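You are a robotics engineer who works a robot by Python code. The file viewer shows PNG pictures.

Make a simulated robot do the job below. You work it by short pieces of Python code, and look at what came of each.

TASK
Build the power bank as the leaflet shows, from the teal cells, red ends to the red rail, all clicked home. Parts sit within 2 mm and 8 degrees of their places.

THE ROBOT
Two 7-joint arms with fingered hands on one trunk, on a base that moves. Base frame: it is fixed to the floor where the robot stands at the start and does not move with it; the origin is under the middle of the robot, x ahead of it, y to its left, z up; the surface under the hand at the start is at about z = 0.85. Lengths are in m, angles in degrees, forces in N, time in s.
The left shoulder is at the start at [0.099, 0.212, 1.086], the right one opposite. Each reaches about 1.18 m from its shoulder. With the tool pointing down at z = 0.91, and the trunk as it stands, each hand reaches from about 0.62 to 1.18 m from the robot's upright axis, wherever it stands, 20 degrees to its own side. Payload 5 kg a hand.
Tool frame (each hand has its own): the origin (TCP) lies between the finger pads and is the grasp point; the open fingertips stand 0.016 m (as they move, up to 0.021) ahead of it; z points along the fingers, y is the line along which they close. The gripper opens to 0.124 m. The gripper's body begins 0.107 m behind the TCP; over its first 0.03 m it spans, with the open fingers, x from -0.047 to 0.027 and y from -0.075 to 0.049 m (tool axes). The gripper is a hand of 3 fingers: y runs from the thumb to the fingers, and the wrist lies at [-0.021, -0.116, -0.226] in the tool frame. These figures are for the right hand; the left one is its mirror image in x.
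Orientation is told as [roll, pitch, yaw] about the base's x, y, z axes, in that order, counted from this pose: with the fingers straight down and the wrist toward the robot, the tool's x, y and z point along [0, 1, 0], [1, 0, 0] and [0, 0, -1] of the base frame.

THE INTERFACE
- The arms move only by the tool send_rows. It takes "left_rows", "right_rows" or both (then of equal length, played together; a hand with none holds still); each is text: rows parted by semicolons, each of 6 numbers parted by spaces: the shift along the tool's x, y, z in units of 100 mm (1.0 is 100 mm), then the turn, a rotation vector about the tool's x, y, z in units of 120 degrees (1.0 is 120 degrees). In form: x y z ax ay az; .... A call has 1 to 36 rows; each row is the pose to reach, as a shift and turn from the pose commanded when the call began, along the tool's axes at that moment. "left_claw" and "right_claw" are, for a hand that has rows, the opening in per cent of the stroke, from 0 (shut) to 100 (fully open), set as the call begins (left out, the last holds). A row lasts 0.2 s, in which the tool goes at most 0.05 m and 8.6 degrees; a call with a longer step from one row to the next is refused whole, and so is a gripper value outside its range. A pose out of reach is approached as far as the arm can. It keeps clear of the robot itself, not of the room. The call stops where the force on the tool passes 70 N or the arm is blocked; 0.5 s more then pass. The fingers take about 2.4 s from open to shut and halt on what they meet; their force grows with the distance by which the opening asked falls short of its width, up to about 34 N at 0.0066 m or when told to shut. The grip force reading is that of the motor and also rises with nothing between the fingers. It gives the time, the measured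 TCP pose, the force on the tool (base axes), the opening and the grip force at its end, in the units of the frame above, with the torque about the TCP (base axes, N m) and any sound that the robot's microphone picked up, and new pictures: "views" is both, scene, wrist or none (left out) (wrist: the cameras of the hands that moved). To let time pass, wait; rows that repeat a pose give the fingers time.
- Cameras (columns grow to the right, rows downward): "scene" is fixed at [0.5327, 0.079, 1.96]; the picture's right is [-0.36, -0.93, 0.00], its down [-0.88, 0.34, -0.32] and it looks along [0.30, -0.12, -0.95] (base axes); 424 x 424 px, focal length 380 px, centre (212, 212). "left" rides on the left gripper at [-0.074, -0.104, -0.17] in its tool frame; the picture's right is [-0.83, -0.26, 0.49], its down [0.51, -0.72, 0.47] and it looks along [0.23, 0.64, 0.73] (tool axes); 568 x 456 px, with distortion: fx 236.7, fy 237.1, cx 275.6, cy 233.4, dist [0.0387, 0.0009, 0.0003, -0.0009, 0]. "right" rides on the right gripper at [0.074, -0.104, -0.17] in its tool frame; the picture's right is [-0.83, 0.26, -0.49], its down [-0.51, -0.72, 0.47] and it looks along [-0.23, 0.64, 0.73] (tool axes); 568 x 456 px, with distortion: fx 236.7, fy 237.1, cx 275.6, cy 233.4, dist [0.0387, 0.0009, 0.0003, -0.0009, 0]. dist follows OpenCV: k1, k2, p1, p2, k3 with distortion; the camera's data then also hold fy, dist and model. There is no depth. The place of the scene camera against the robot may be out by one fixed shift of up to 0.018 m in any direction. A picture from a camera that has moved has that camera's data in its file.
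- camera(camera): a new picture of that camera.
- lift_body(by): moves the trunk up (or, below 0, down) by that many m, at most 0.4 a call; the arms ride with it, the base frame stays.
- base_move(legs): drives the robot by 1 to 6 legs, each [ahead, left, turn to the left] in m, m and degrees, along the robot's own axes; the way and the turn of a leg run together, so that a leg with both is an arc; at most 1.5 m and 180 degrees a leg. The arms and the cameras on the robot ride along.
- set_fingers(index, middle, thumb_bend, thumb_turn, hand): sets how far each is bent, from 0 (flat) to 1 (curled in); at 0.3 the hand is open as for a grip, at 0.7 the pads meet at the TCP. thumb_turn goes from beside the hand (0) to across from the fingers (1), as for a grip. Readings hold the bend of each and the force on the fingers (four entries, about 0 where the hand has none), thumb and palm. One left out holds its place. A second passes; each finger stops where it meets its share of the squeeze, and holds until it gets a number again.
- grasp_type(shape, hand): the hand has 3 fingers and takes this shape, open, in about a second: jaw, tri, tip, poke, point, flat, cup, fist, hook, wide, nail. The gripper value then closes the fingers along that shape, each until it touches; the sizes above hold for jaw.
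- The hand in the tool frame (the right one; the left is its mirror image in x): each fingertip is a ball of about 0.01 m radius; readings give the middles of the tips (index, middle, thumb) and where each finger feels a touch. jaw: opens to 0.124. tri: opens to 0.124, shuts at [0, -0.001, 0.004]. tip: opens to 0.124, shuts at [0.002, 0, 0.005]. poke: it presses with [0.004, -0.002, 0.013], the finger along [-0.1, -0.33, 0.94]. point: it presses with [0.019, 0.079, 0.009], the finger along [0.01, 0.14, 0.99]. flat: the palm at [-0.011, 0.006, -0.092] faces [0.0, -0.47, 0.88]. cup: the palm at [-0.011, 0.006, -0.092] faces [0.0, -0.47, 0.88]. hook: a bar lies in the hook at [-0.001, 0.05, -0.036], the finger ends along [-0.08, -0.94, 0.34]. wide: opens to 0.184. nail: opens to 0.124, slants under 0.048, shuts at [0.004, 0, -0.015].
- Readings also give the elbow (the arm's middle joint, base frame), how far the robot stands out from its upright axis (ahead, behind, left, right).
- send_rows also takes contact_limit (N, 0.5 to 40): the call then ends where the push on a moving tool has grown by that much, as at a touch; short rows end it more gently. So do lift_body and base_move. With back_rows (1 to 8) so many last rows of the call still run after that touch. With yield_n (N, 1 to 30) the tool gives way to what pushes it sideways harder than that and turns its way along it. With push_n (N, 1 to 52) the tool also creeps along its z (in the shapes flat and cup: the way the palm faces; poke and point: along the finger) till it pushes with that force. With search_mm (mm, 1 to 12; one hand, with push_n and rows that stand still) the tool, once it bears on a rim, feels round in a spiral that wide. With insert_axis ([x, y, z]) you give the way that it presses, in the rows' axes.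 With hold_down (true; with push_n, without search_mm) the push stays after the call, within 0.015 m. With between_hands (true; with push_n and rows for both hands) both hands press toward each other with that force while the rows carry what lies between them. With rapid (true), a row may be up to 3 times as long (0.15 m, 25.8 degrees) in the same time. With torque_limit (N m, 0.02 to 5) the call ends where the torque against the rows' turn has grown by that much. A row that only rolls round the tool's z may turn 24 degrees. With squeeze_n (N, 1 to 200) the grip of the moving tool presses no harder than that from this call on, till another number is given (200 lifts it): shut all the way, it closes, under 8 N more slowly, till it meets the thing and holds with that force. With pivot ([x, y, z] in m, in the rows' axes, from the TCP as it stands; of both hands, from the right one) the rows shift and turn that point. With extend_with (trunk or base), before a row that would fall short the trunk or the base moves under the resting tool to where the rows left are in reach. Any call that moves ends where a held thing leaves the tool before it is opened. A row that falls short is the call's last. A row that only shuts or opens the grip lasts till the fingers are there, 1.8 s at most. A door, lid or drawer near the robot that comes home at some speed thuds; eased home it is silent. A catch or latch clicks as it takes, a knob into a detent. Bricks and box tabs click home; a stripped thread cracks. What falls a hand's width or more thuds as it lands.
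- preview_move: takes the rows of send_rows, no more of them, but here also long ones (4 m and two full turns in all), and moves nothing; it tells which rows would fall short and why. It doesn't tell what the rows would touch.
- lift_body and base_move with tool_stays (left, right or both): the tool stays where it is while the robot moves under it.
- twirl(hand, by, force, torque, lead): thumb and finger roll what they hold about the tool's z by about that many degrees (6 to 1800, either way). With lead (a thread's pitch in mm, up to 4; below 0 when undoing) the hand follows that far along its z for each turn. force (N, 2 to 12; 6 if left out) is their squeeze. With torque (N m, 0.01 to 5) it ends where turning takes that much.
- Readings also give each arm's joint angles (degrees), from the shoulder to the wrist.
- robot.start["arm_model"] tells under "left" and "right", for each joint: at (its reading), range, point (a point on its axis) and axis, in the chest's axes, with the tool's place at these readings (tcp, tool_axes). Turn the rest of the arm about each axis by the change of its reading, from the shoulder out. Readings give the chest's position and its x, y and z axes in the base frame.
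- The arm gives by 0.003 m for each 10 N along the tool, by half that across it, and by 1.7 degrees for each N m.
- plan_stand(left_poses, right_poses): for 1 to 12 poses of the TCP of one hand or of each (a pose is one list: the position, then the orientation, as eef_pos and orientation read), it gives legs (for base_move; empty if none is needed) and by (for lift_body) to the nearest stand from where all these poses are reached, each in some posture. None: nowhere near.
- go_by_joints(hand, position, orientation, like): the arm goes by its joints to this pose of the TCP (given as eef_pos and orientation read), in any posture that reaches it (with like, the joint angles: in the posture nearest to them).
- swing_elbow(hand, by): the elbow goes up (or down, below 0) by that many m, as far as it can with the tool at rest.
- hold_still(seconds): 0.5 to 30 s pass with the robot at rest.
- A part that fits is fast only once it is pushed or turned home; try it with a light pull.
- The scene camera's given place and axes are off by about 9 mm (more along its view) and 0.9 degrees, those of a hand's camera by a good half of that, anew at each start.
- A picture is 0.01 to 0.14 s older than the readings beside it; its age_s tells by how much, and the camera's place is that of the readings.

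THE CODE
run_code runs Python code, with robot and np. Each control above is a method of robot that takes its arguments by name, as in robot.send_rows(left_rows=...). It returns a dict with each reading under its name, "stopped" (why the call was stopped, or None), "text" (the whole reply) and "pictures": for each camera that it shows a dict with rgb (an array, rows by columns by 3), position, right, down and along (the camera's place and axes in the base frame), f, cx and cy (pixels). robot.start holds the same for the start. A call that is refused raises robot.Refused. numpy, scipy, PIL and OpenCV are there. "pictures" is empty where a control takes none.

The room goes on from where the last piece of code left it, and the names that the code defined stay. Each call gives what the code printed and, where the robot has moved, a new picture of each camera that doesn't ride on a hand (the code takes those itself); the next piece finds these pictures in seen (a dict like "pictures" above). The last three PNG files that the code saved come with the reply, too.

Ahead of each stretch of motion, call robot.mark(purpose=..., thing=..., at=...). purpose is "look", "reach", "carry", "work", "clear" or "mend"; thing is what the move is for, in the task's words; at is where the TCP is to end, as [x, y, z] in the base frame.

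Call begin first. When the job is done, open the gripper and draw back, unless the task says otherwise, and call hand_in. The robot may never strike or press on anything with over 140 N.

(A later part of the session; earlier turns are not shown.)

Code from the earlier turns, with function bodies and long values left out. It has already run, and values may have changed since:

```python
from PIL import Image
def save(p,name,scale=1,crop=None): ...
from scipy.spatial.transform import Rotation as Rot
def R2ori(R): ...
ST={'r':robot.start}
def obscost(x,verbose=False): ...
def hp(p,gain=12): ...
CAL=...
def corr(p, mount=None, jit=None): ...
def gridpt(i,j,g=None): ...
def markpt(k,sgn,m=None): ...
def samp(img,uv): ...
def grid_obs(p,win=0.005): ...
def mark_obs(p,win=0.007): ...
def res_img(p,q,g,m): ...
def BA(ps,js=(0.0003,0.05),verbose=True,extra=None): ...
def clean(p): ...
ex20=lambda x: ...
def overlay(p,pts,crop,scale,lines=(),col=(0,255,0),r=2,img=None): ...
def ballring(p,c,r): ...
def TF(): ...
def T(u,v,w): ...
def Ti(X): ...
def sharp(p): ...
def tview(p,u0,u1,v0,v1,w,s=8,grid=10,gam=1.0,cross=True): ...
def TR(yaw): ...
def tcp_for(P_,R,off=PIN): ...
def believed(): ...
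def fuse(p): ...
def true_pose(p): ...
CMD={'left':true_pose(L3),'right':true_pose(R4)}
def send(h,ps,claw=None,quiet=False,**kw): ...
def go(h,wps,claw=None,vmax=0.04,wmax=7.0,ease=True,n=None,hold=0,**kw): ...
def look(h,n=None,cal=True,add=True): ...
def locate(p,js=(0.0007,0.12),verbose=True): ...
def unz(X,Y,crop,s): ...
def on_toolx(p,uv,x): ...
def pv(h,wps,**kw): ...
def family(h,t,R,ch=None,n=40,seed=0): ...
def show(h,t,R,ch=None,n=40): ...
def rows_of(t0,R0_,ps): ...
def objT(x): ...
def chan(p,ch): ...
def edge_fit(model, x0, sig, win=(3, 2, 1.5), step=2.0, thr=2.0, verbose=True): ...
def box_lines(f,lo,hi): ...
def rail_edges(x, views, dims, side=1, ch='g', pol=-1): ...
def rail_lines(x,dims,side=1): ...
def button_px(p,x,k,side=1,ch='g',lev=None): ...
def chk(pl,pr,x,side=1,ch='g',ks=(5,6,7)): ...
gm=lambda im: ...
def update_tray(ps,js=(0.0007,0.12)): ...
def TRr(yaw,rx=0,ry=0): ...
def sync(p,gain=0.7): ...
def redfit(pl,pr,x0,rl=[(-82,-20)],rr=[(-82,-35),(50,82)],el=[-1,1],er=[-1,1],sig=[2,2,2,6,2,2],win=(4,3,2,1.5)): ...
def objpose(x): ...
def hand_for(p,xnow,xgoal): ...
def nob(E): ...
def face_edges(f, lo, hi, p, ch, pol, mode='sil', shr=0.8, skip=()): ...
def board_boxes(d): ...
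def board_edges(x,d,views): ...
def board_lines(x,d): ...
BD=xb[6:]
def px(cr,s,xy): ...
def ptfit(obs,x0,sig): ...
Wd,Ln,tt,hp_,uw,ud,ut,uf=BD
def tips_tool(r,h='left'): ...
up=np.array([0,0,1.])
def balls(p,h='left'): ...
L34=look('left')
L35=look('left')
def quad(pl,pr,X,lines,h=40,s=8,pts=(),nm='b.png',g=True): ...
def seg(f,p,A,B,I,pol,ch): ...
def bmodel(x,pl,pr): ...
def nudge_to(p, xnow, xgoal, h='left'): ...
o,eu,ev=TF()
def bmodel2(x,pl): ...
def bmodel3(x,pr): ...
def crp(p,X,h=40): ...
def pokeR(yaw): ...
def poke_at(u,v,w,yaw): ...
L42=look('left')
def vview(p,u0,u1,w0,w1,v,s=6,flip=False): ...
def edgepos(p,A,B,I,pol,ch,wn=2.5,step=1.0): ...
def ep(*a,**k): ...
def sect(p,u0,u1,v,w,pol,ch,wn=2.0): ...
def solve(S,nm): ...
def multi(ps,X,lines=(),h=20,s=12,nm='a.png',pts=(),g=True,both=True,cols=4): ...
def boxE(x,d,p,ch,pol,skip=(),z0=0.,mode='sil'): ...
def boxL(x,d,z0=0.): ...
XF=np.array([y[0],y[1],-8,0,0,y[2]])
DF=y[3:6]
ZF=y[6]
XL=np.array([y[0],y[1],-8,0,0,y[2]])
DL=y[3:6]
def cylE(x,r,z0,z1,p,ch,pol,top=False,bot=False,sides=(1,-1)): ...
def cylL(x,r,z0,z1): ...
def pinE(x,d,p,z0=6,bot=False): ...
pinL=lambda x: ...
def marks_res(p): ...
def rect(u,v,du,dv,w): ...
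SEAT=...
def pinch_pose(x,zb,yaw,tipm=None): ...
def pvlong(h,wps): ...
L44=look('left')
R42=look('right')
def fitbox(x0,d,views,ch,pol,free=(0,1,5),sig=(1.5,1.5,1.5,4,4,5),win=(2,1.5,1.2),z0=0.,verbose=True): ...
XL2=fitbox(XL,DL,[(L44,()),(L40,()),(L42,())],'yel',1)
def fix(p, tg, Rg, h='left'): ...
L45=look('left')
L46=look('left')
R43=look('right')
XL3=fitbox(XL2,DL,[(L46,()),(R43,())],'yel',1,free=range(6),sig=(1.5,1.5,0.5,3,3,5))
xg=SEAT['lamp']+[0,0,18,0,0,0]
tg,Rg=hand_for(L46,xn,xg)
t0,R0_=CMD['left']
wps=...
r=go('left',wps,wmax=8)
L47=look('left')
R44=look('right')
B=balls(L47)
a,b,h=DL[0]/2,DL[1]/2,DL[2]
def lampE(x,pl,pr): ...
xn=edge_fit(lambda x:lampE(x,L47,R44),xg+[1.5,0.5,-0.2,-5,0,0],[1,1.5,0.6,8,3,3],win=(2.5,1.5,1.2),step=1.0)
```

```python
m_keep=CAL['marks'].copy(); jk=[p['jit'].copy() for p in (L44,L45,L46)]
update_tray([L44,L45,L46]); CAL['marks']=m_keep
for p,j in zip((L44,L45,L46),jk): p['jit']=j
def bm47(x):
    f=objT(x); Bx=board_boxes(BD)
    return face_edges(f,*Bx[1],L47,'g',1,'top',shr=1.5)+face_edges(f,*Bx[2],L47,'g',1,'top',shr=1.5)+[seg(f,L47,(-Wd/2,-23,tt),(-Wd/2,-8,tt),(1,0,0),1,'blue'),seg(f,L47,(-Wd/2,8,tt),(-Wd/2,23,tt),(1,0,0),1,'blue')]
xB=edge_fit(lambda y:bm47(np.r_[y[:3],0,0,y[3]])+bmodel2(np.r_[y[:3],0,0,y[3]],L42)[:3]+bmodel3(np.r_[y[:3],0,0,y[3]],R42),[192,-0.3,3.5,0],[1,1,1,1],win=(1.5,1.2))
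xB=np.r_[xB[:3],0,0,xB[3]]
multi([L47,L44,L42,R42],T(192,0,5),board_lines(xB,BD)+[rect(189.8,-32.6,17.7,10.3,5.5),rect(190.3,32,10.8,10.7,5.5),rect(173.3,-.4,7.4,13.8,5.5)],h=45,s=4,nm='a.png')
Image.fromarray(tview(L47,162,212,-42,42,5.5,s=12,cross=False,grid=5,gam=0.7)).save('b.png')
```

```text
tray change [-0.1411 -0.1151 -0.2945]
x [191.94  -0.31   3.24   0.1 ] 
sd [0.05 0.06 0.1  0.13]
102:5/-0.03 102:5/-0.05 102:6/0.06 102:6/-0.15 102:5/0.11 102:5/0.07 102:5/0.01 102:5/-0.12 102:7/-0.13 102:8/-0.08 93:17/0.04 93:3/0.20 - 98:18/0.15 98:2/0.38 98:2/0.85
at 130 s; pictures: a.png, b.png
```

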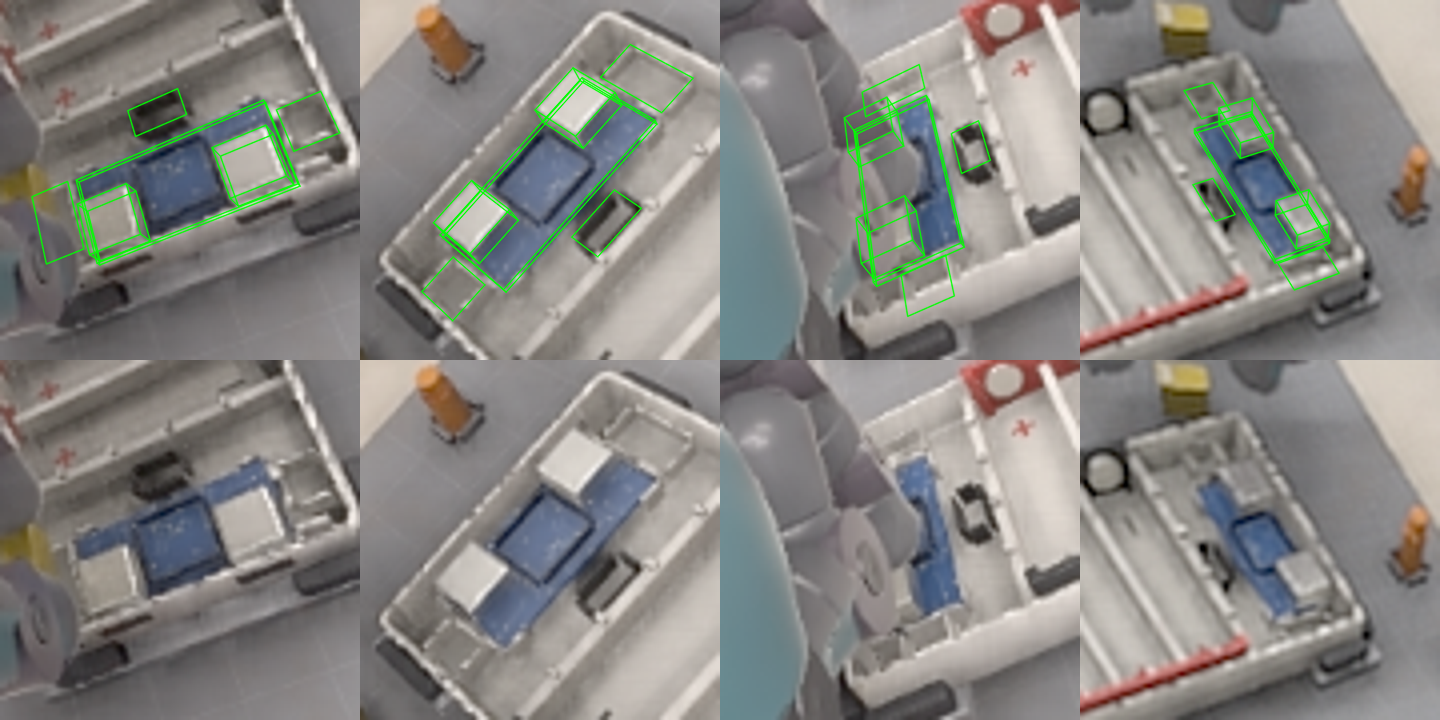

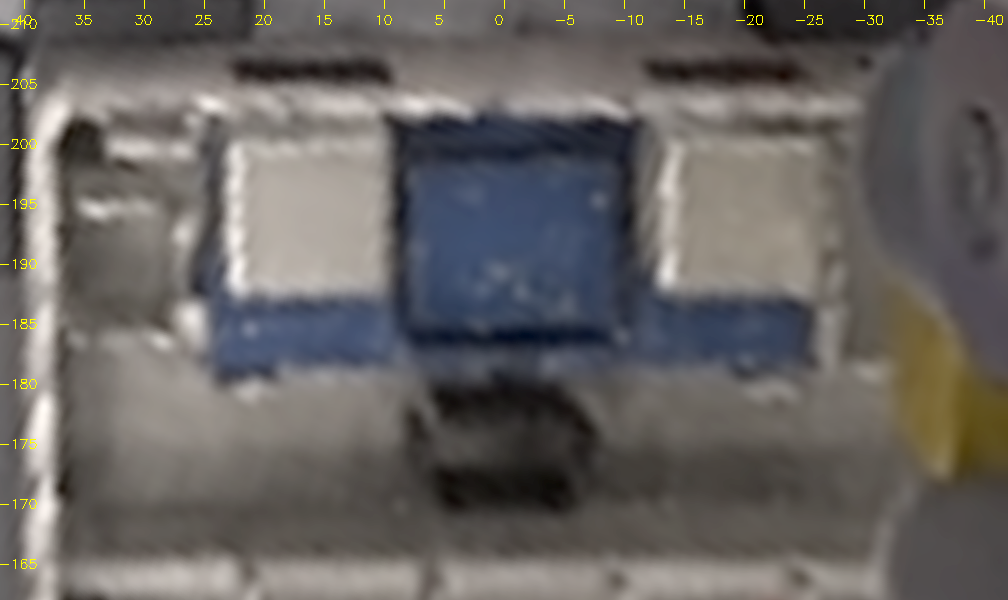

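```python
SEAT['pin'][0]=189.8; SEAT['fuse'][0]=173.5; SEAT['lamp'][0]=189.75; SEAT['disp'][:3]=[191.95,-0.3,4.85]
xn[5]=2.6; xn[4]=-1
xg=SEAT['lamp']+[0,0,11.0,0,-1,0]
tc,Rc=nudge_to(L47,xn,xg)
r=go('left',[(tc+up*0.003,Rc,0.002),(tc,Rc,0.0015)],contact_limit=1.5)
L48=look('left'); R45=look('right'); B=balls(L48); print(np.round(Ti(B),1))
def carried(p0,x0,p1):
    # pose of a held thing in picture p1, if it has not moved in the hand since p0
    t0,R0_=true_pose(p0); t1,R1=true_pose(p1); a,A=objpose(x0); D_=R1@R0_.T; b=t1+D_@(a-t0)
    o,eu,ev=TF(); return np.r_[Ti(b),Rot.from_matrix(np.c_[eu,ev,up].T@D_@A).as_euler('xyz',degrees=True)]
xc=carried(L47,xn,L48); print(np.round(xc,2))
xn2=edge_fit(lambda x:lampE(x,L48,R45),xc,[1,1.5,0.6,8,3,3],win=(2,1.5,1.2),step=1.0)
multi([L48,R45],T(*xg[:3]),boxL(xn2,DL),h=20,s=15,nm='a.png')
```

```text
t 131.0 stop: None | left T [188.5 -34.1  29.3] z 0.8969 [-0.5, 0.4, 172.9] F [0.4, 0.6, 0.4] open 0.0074 g 4.3 [6.0, 0.0, 0.1, 0.0, 5.7, 0.1]
   > left_touch: [[-0.0023, 0.0075, 0.0066], -, [-0.001, -0.0089, 0.0084]]
pic 104 left 88 0 med 0.12 jit [1.54 0.47 0.55] [ 0.02 -0.07 -0.06] sd [0.05 0.05 0.07] | T [189.   -33.51  30.11] [ -0.51   0.45 172.83] | true-cmd [0.89 0.04 0.43] [ 0.26 -0.24  0.17]
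pic 105 right 60 0 med 0.10 jit [-0.49 -0.49 -0.6 ] [-0.01 -0.06  0.09] sd [0.17 0.1  0.25] | T [  81.43 -276.92   89.15] [ 6.66 24.73 22.33] | true-cmd [ 0.16 -0.5  -0.22] [0.05 0.   0.06]
[[172.8 -32.   23.4]
 [190.5 -47.3  98.3]
 [203.3 -33.5  25.6]]
[188.74 -32.79  11.65   0.09  -1.17   0.26]
x [188.51 -32.53  11.82   0.08  -0.25   2.81] 
sd [0.24 0.1  0.15 0.77 1.84 1.08]
104:4/0.17 104:6/-0.12 104:9/-0.01 104:5/0.19 105:8/0.05 105:4/0.37
at 131 s; pictures: scene, a.png
```

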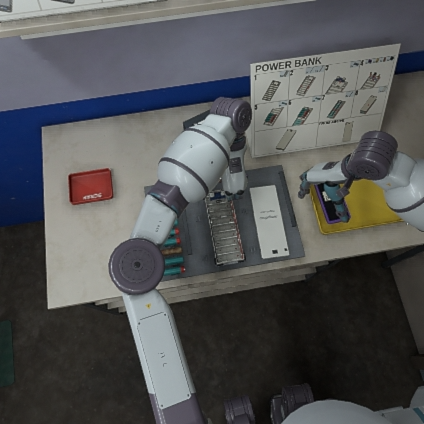

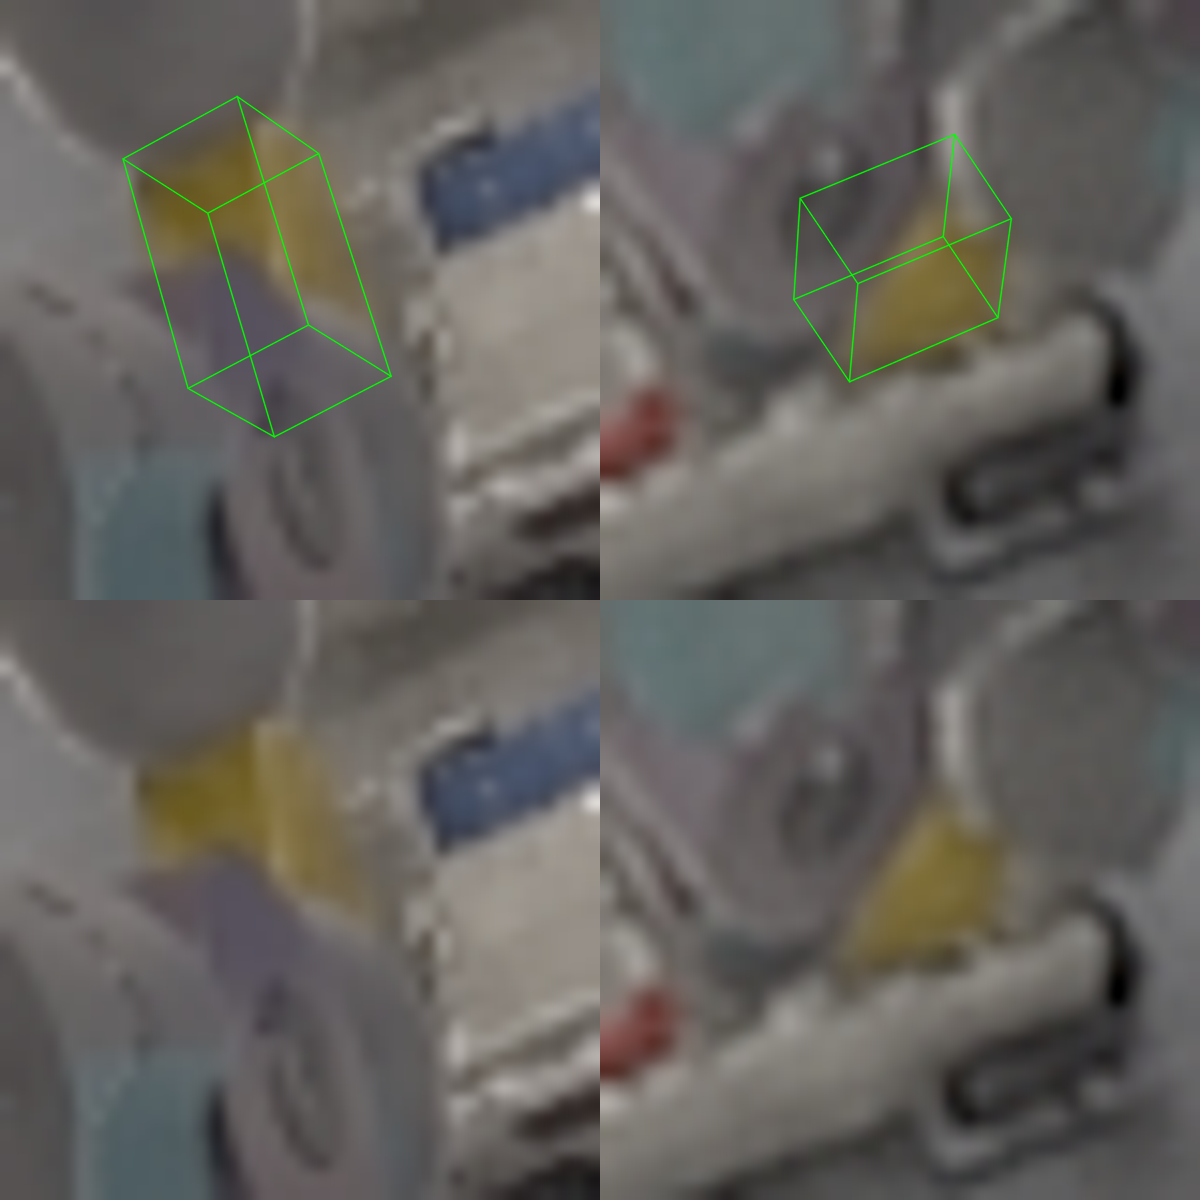

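```python
xn=np.array([188.62,-32.66,11.7,0,-1,1.4])
xg=SEAT['lamp']+[0,0,10.8,0,-1,0]
tc,Rc=nudge_to(L48,xn,xg)
r=go('left',[(tc,Rc,0.001)],n=2,contact_limit=1.5)
L49=look('left'); R46=look('right')
print(np.round(carried(L48,xn,L49),2))
xn2=edge_fit(lambda x:lampE(x,L49,R46),carried(L48,xn,L49),[1,1.5,0.6,8,3,3],win=(2,1.5,1.2),step=1.0)
```

```text
t 132.1 stop: stopped in row 2 (left hand): the force on the tool changed by as much as was asked; the commanded pose now lies on the row's line, as far along as the tool got | left T [188.8 -34.4  30.5] z 0.8981 [-0.3, 0.4, 172.1] F [-0.6, -0.3, 0.7] open 0.0074 g 5.4 [6.1, 0.0, 0.0, 0.0, 6.4, 0.0]
   > left_touch: [[-0.0023, 0.0078, 0.0068], -, [-0.001, -0.0098, 0.0092]]
   > stopped in row 2 (left hand): the force on the tool changed by as much as was asked; the commanded pose now lies on the row's line, as far along as the tool got
pic 106 left 80 0 med 0.10 jit [1.23 0.47 0.15] [ 0.04 -0.1  -0.07] sd [0.05 0.05 0.07] | T [189.7  -33.66  29.66] [ -0.39   0.45 171.97] | true-cmd [ 0.86  0.71 -0.84] [ 0.09 -0.06 -0.13]
pic 107 right 56 0 med 0.09 jit [-0.45 -0.41 -0.53] [-0.03 -0.05  0.08] sd [0.18 0.1  0.28] | T [  81.32 -276.75   89.26] [ 6.65 24.74 22.32] | true-cmd [ 0.06 -0.34 -0.11] [0.04 0.01 0.06]
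[189.34 -32.84  11.24  -0.12  -1.     0.55]
x [189.3  -32.59  11.54  -0.74  -1.93   3.88] 
sd [0.22 0.1  0.15 0.79 1.84 1.06]
106:4/0.11 106:5/-0.00 106:9/0.03 106:5/0.46 107:8/0.08 107:5/0.18
at 132 s; pictures: scene
```

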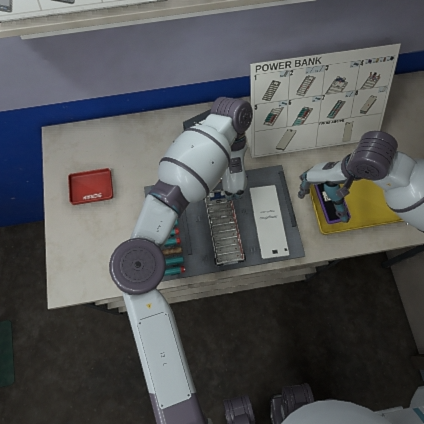

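```python
r=send('left',[CMD['left']],claw=16)
L50=look('left'); R47=look('right'); B=balls(L50); print(np.round(Ti(B),1))
multi([L50,R47],T(189.75,-32.6,6),boxL(SEAT['lamp']+[0,0,1.3,0,0,0],DL),h=22,s=14,nm='a.png')
```

```text
t 133.6 stop: None | left T [188.1 -33.7  29.2] z 0.8968 [-0.3, 0.4, 172.1] F [0.0, 1.0, 0.6] open 0.0191 g 0.2 [1.0, 0.1, 0.1, 0.0, 0.1, 0.1]
   > left_mean force: [0.26, 0.11, 1.04]
   > left_touch: [[-0.0007, 0.0256, 0.012], -, -]
   > right_mean force: [0.08, 0.07, -0.04]
pic 108 left 78 0 med 0.11 jit [ 1.28  0.29 -0.25] [ 0.06  0.   -0.06] sd [0.05 0.05 0.08] | T [189.77 -33.7   28.84] [ -0.4    0.41 171.97] | true-cmd [ 0.92  0.67 -1.65] [ 0.1  -0.02 -0.12]
pic 109 right 50 0 med 0.08 jit [-0.49 -0.41 -0.43] [-0.03 -0.06  0.09] sd [0.18 0.1  0.26] | T [  81.39 -276.75   89.36] [ 6.64 24.73 22.32] | true-cmd [ 0.12 -0.33 -0.01] [ 0.03 -0.    0.06]
[[169.4 -33.6  23.4]
 [193.1 -47.5  89.8]
 [209.3 -33.8  24.9]]
at 134 s; pictures: scene, a.png
```

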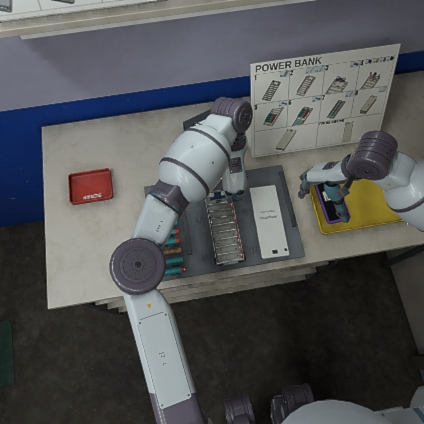

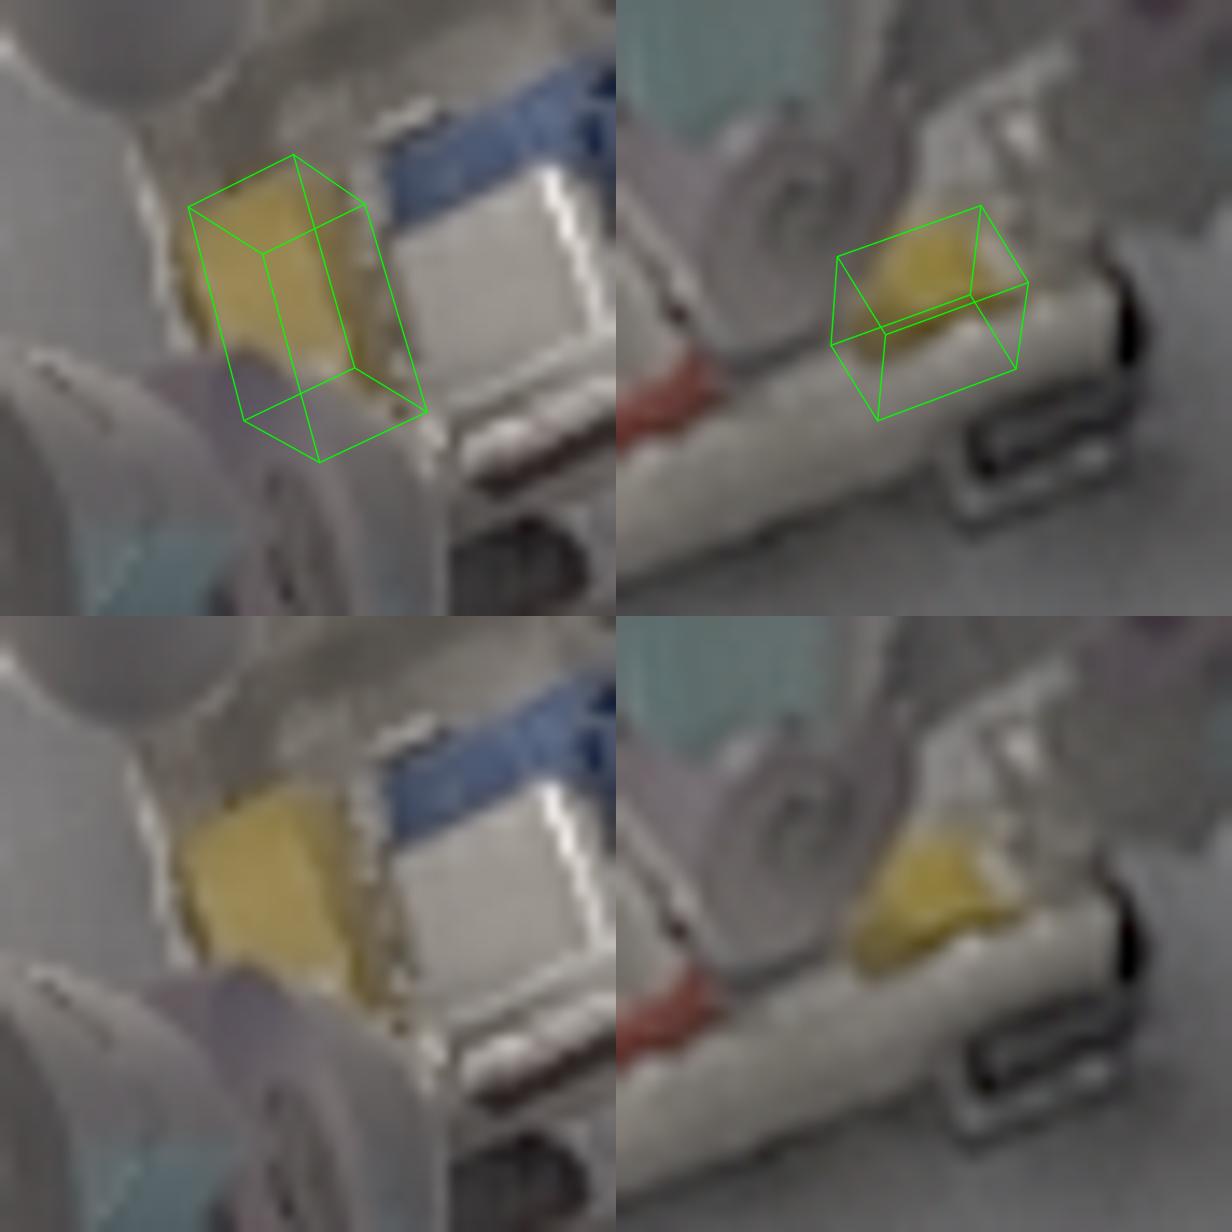

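```python
def thumb_nail(r=None):
    tp=np.array((r or ST['r'])['left_fingertips'][2]); return tp+np.array([0.7,1.5,0.7])/1000+np.array([-1.0,-4.3,12.3])/1000
sync(L50,0.5)
t0,R0_=CMD['left']
Rg=TR(-90); tg=T(189.75,-32.6,18)-Rg@thumb_nail()
robot.mark(purpose='work',thing='yellow lamp',at=list(map(float,tg-up*0.007)))
r=go('left',[(t0+up*0.012,R0_,0.008),(tg+up*0.006,Rg),(tg,Rg,0.006)],wmax=8)
L51=look('left'); R48=look('right'); B=balls(L51); t,R=true_pose(L51); print(np.round(Ti(B),1),np.round(Ti(t+R@thumb_nail()),1))
multi([L51,R48],T(189.75,-32.6,10),boxL(SEAT['lamp']+[0,0,1.3,0,0,0],DL),h=25,s=12,nm='a.png',pts=[t+R@thumb_nail()])
```

```text
t 136.9 stop: None | left T [188.7 -55.1  32.4] z 0.9 [-0.3, 0.0, -100.4] F [0.2, 0.0, -0.4] open 0.0179 g 0.1 [0.1, 0.0, 0.0, 0.0, 0.0, 0.0]
pic 110 left 46 6 med 0.08 jit [0.53 0.48 1.43] [-0.06 -0.05  0.09] sd [0.06 0.06 0.11] | T [189.53 -55.26  33.79] [  -0.17   -0.04 -100.26] | true-cmd [-0.32  1.14 -0.61] [-0.01  0.18  0.17]
pic 111 right 77 0 med 0.09 jit [-0.61 -0.52 -0.47] [-0.02 -0.1   0.08] sd [0.16 0.09 0.24] | T [  81.4  -276.84   89.12] [ 6.64 24.7  22.31] | true-cmd [ 0.14 -0.43 -0.26] [ 0.05 -0.03  0.05]
[[189.  -75.6  26.5]
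 [203.7 -51.8  90.7]
 [190.4 -35.8  29.7]] [189.3 -31.5  17.4]
at 137 s; pictures: scene, a.png
```

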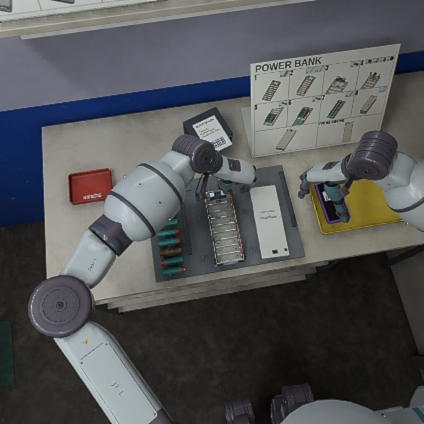

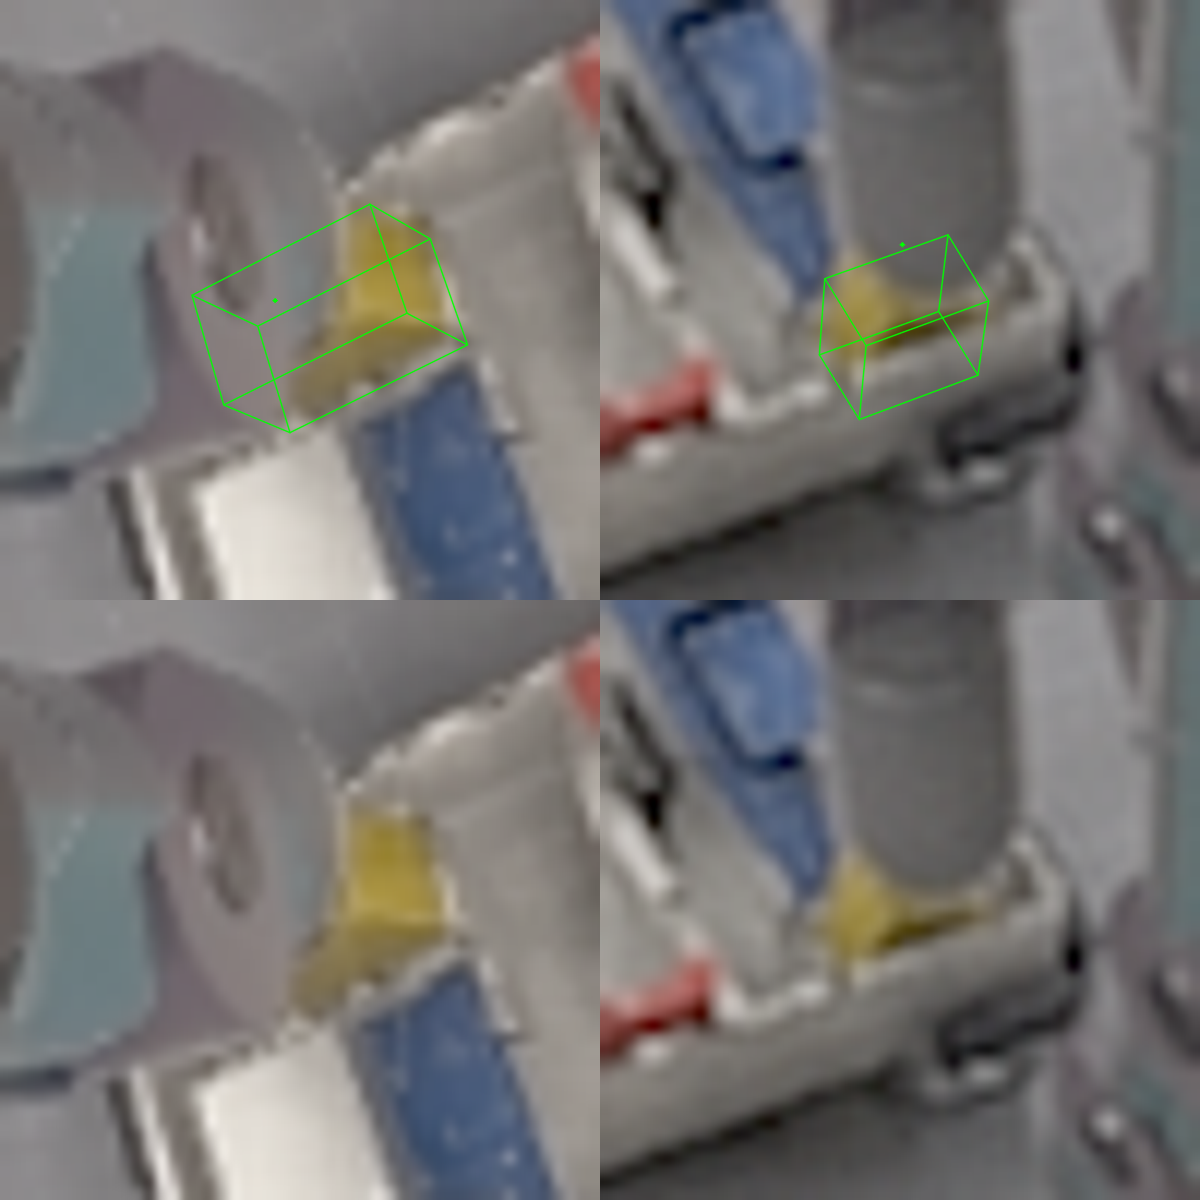

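```python
t0,R0_=CMD['left']
s_=(1.2*eu-0.9*ev)/1000
r=go('left',[(t0+s_-up*0.003,R0_,0.002),(t0+s_-up*0.012,R0_,0.0015)],contact_limit=8,ease=False)
L52=look('left'); R49=look('right'); B=balls(L52); t,R=true_pose(L52); print(np.round(Ti(B),1),np.round(Ti(t+R@thumb_nail()),1))
multi([L51,L52,R48,R49],T(189.75,-32.6,10),boxL(SEAT['lamp'],DL),h=18,s=10,nm='a.png')
```

```text
t 139.1 stop: stopped in row 8 (left hand): the force on the tool changed by as much as was asked; the commanded pose now lies on the row's line, as far along as the tool got | left T [190.  -58.6  26.7] z 0.8943 [-0.2, 0.1, -100.4] F [0.1, -0.1, 2.5] open 0.0179 g 0.1 [0.0, 0.0, 0.1, 0.0, 2.0, 0.0]
   > left_touch: [-, -, [-0.0043, -0.025, 0.0169]]
   > stopped in row 8 (left hand): the force on the tool changed by as much as was asked; the commanded pose now lies on the row's line, as far along as the tool got
pic 112 left 47 6 med 0.09 jit [0.82 1.28 0.88] [-0.15 -0.11 -0.01] sd [0.06 0.06 0.11] | T [190.94 -57.14  28.24] [  -0.02   -0.02 -100.38] | true-cmd [0.9  1.41 1.54] [-0.15 -0.16  0.02]
pic 113 right 76 0 med 0.13 jit [-0.67 -0.51 -0.58] [-0.01 -0.12  0.07] sd [0.15 0.09 0.24] | T [  80.99 -276.82   89.42] [ 6.64 24.67 22.3 ] | true-cmd [-0.27 -0.41  0.05] [ 0.05 -0.06  0.04]
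[[190.4 -77.4  20.9]
 [205.  -53.7  85.2]
 [191.8 -37.6  24.1]] [190.8 -33.3  11.8]
at 139 s; pictures: scene, a.png
```

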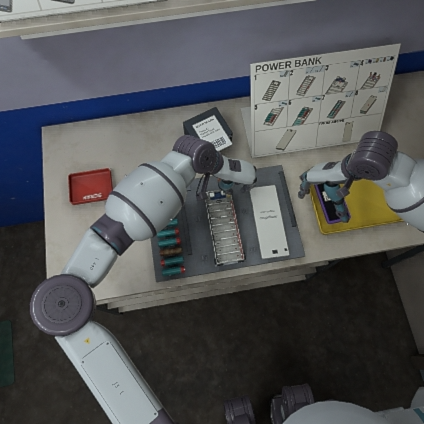

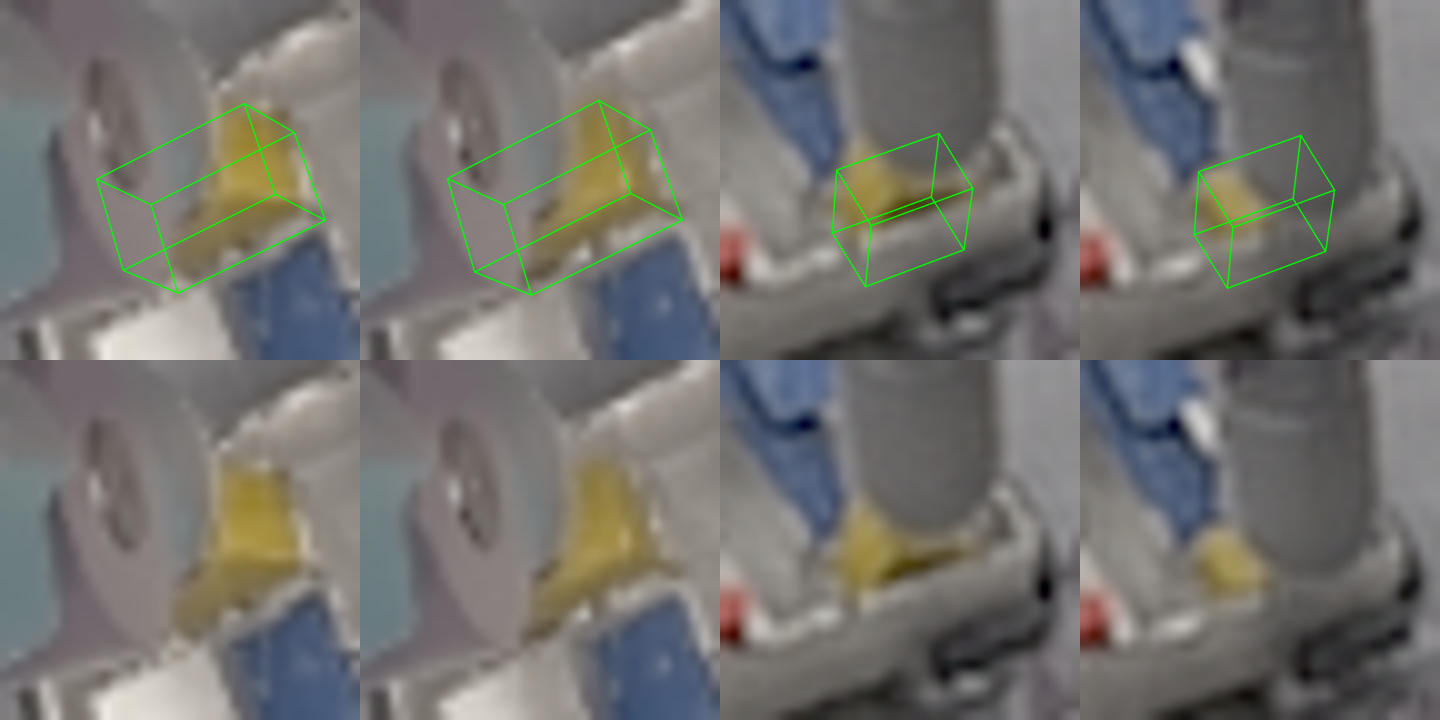

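```python
u0,v0=189.75,-32.6
for p in (L50,L51,L52):
    if p is L50: print('L50 rear top',ep(p,T(u0-a,v0-3,h),T(u0-a,v0+3,h),up,-1,'yel'),'side -v top',ep(p,T(u0-a+1,v0-b,h),T(u0-a+8,v0-b,h),up,-1,'yel'),'+v top',ep(p,T(u0-a+1,v0+b,h),T(u0+a-4,v0+b,h),up,1,'g',wn=1.5)); continue
    print(p['id'],'far top',ep(p,T(u0-a+0.8,v0-b,h),T(u0-a+3,v0-b,h),up,-1,'yel'),'near top',ep(p,T(u0-a+1,v0+b,h),T(u0-a+6,v0+b,h),up,1,'g',wn=1.5),'rear top',ep(p,T(u0-a,v0-3,h),T(u0-a,v0+3,h),up,1,'yel',wn=2),
      '| board end',ep(p,T(182.5,-25.3,4.85),T(189,-25.3,4.85),up,-1,'blue'),'port',ep(p,T(192,-24.4,10.6),T(200,-24.4,10.6),up,-1,'g'))
for p in (R47,R48,R49):
    print(p['id'],'rear',ep(p,T(u0-a,v0-3,h-4),T(u0-a,v0+3,h-4),up,1,'yel'),'far top',ep(p,T(u0-a+0.5,v0+b,h),T(u0-a+3,v0+b,h),up,-1,'yel'),'board',ep(p,T(181.1,-18,3.2),T(181.1,10,3.2),up,1,'blue'))
Image.fromarray(np.hstack([tview(p,172,204,-44,-20,10.9,s=22,cross=True,grid=4,gam=0.8) for p in (L50,L51,L52)])).save('a.png')
print(r['text'])
```

```text
L50 rear top -0.02 side -v top 3.96 +v top 2.74
110 far top -0.4 near top 3.06 rear top -5.38 | board end 0.99 port -0.58
112 far top 0.09 near top 0.12 rear top -4.15 | board end 0.84 port 0.67
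109 rear 1.17 far top -1.96 board -6.64
111 rear -1.92 far top 0.18 board -0.12
113 rear -0.02 far top -0.89 board 0.08
time_s: 139.1
left_eef_pos: [0.9114, -0.1433, 0.8943]
left_orientation: [-0.2, 0.1, -100.4]
left_ft_force: [0.1, -0.1, 2.5]
left_torque: [0.04, 0.0, 0.0]
left_opening: 0.0179
left_gripper_force: 0.1
left_shape: tip
left_bend: [0.62, 0.93, 0.64, 1.0]
left_finger forces: [0.0, 0.0, 0.1, 0.0, 2.0, 0.0]
left_fingertips: [[-0.0013, 0.0188, 0.0066], [0.0133, -0.0049, -0.0577], [0.0002, -0.021, 0.0034]]
left_touch: [-, -, [-0.0043, -0.025, 0.0169]]
left_joint angles: [138.9, 32.2, -104.9, 83.8, 129.4, -56.9, -50.6]
left_elbow: [0.7026, 0.331, 1.1667]
right_eef_pos: [0.7653, -0.3379, 0.958]
right_orientation: [6.7, 24.8, 22.2]
right_ft_force: [-0.5, 0.5, 0.1]
right_torque: [0.0, 0.0, 0.02]
right_opening: 0.1236
right_gripper_force: 0.1
right_shape: jaw
right_bend: [0.3, 0.3, 0.3, 0.97]
right_finger forces: [0.0, 0.0, 0.0, 0.1, 0.1, 0.0]
right_fingertips: [[0.0091, 0.0708, 0.0035], [-0.0163, 0.072, 0.0048], [0.0004, -0.0727, 0.0011]]
right_joint angles: [116.1, 49.7, -60.9, 104.0, -90.6, 98.7, -156.5]
right_elbow: [0.4443, -0.6336, 1.0413]
left joints allow a turn about the tool's z of: [130.0, -220.0]
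trunk travel left (down, up): [-0.272, 0.292]
robot x, y, heading: [0.1159, -0.0119, -10.5]
stands out: [0.893, 0.298, 0.528, 0.65]
chest position: [0.2016, -0.0252, 1.0954]
chest axes: [[0.7929, -0.1435, -0.5922], [0.1781, 0.984, -0.0001], [0.5827, -0.1054, 0.8058]]
stopped in row 8 (left hand): the force on the tool changed by as much as was asked; the commanded pose now lies on the row's line, as far along as the tool got
at 139 s; pictures: a.png
```

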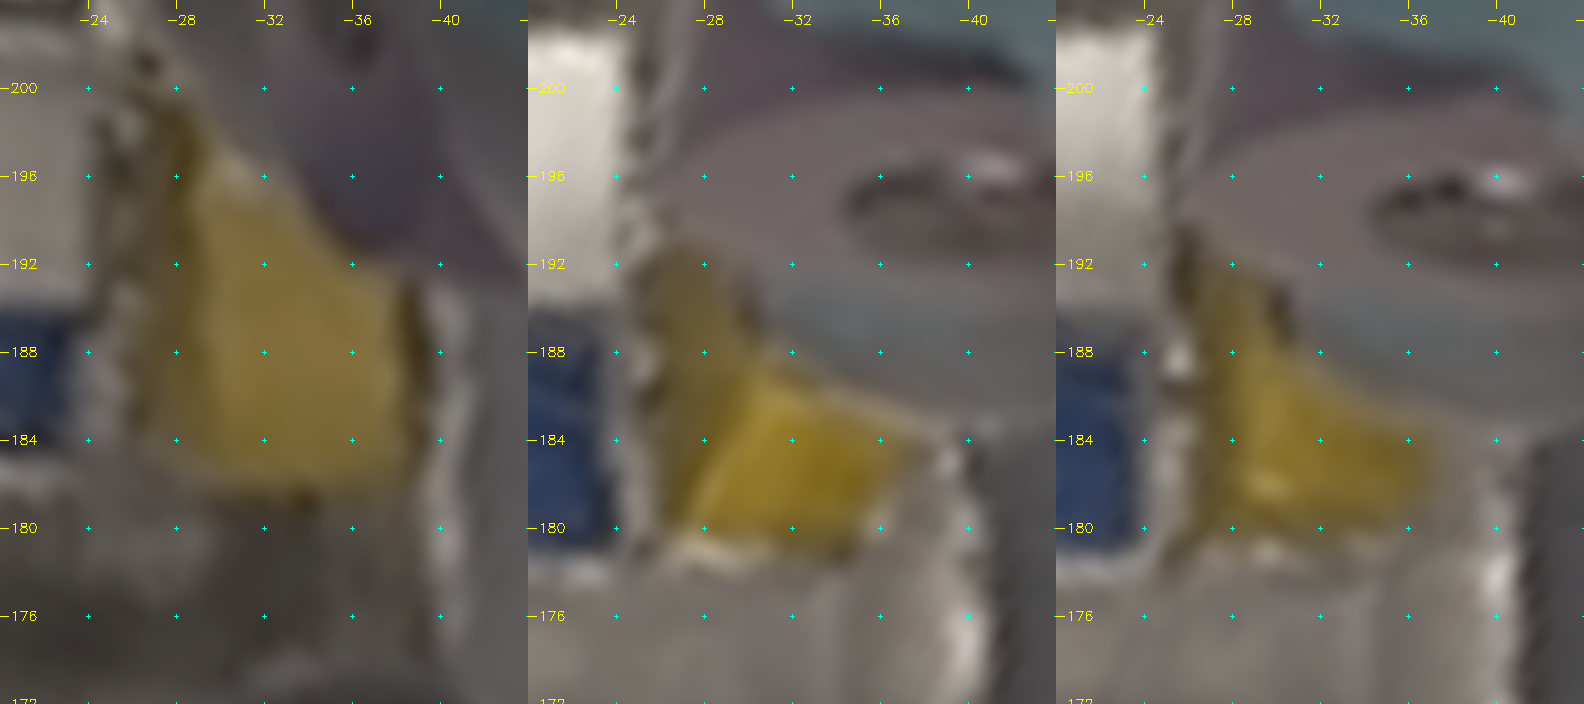

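```python
r=send('left',[CMD['left']]*4,push_n=16)
L53=look('left'); R50=look('right'); t,R=true_pose(L53); print(np.round(Ti(t+R@thumb_nail()),1))
Image.fromarray(np.hstack([tview(p,172,204,-44,-20,10.9,s=22,cross=True,grid=4,gam=0.8) for p in (L52,L53)])).save('a.png')
```

```text
t 140.1 stop: None | left T [190.  -57.8  26.6] z 0.8942 [0.1, 0.4, -100.3] F [0.0, 1.8, 15.0] open 0.0191 g 0.1 [0.0, 0.0, 0.0, 0.0, 15.3, 0.0]
   > left_mean force: [0.27, 1.27, 10.55]
   > left_touch: [-, -, [-0.0046, -0.0241, 0.0164]]
   > right_mean force: [-0.01, 0.25, -0.35]
pic 114 left 46 6 med 0.12 jit [0.77 0.98 0.85] [-0.13 -0.05  0.02] sd [0.06 0.06 0.11] | T [190.77 -57.    27.56] [   0.1     0.25 -100.32] | true-cmd [0.75 0.85 0.96] [-0.15  0.03 -0.02]
pic 115 right 76 0 med 0.12 jit [-0.33  0.1   0.04] [ 0.04 -0.12  0.05] sd [0.15 0.09 0.24] | T [  79.91 -276.73   90.03] [ 6.6  24.61 22.3 ] | true-cmd [-1.35 -0.32  0.66] [ 0.05 -0.13  0.05]
[190.  -34.1  11.6]
at 140 s; pictures: scene, a.png
```

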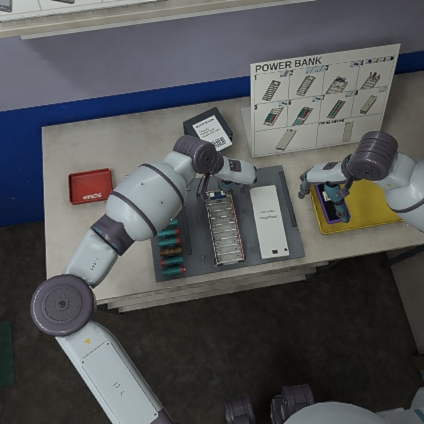

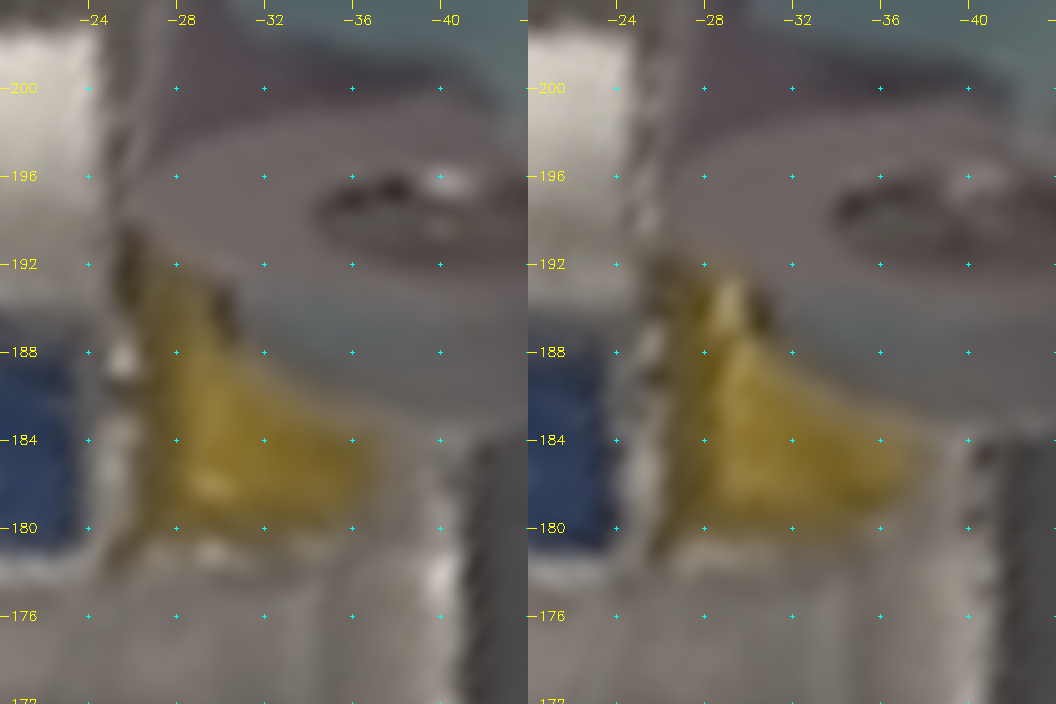

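```python
sync(L53,1.0)
t0,R0_=CMD['left']; CMD['left']=(t0-up*0.0068,R0_); t0=CMD['left'][0]
tgF,RgF=pinch_pose(XF,DF[2]+0.3,XF[5]-90+3.5)
robot.mark(purpose='reach',thing='purple fuse',at=list(map(float,tgF)))
r=go('left',[(t0+up*0.019,R0_,0.01),(tgF+up*0.024,RgF,0.02),(tgF+up*0.013,RgF,0.008)],claw=11)
L54=look('left'); R51=look('right'); B=balls(L54); print(np.round(Ti(B),1),r['left_fingertips'])
XF2=fitbox(XF,DF,[(L54,()),(L47,()),(L35,()),(L34,())],'pur',1,z0=ZF)
multi([L54,R51],T(*XF[:2],4),boxL(XF2,DF,ZF),h=30,s=10,nm='a.png',pts=B[[0,2]])
multi([L54,R51],T(189.75,-32.6,10),boxL(SEAT['lamp'],DL),h=20,s=14,nm='b.png',g=False)
```

```text
t 142.2 stop: None | left T [242.2 -96.2  23.6] z 0.8912 [-0.2, 0.0, -98.3] F [-0.1, -0.8, -0.7] open 0.0121 g 0.0 [0.1, 0.1, 0.1, 0.1, 0.0, 0.0]
pic 116 left 52 4 med 0.09 jit [1.27 1.08 0.25] [-0.02  0.06  0.05] sd [0.05 0.05 0.11] | T [242.64 -95.63  23.93] [ -0.23  -0.08 -98.23] | true-cmd [ 0.01 -0.21 -1.8 ] [-0.04  0.24  0.02]
pic 117 right 87 0 med 0.11 jit [-0.08  0.02 -0.07] [-0.02 -0.14  0.07] sd [0.14 0.09 0.23] | T [  80.88 -276.78   89.45] [ 6.59 24.68 22.3 ] | true-cmd [-0.39 -0.36  0.08] [ 0.01 -0.07  0.06]
[[ 242.7 -113.9   17.4]
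 [ 257.2  -92.9   79.9]
 [ 242.6  -79.4   18.8]] [[-0.0013, 0.0167, 0.0059], [0.0137, -0.0036, -0.0567], [-0.0001, -0.0177, 0.0044]]
x [242.03 -96.39   1.85] 
sd [0.05 0.08 0.86]
116:1/0.14 - 116:4/-0.29 116:4/-0.02 116:2/-0.21 - 102:1/0.33 102:1/0.01 102:4/-0.11 102:3/0.45 102:2/-0.19 102:3/-0.29 79:1/-0.02 79:1/0.11 79:4/0.11 79:4/-0.15 79:2/0.03 79:2/-0.27 76:1/0.01 76:1/0.04 76:4/0.08 76:4/-0.08 76:2/0.20 76:2/-0.02
at 142 s; pictures: scene, a.png, b.png
```

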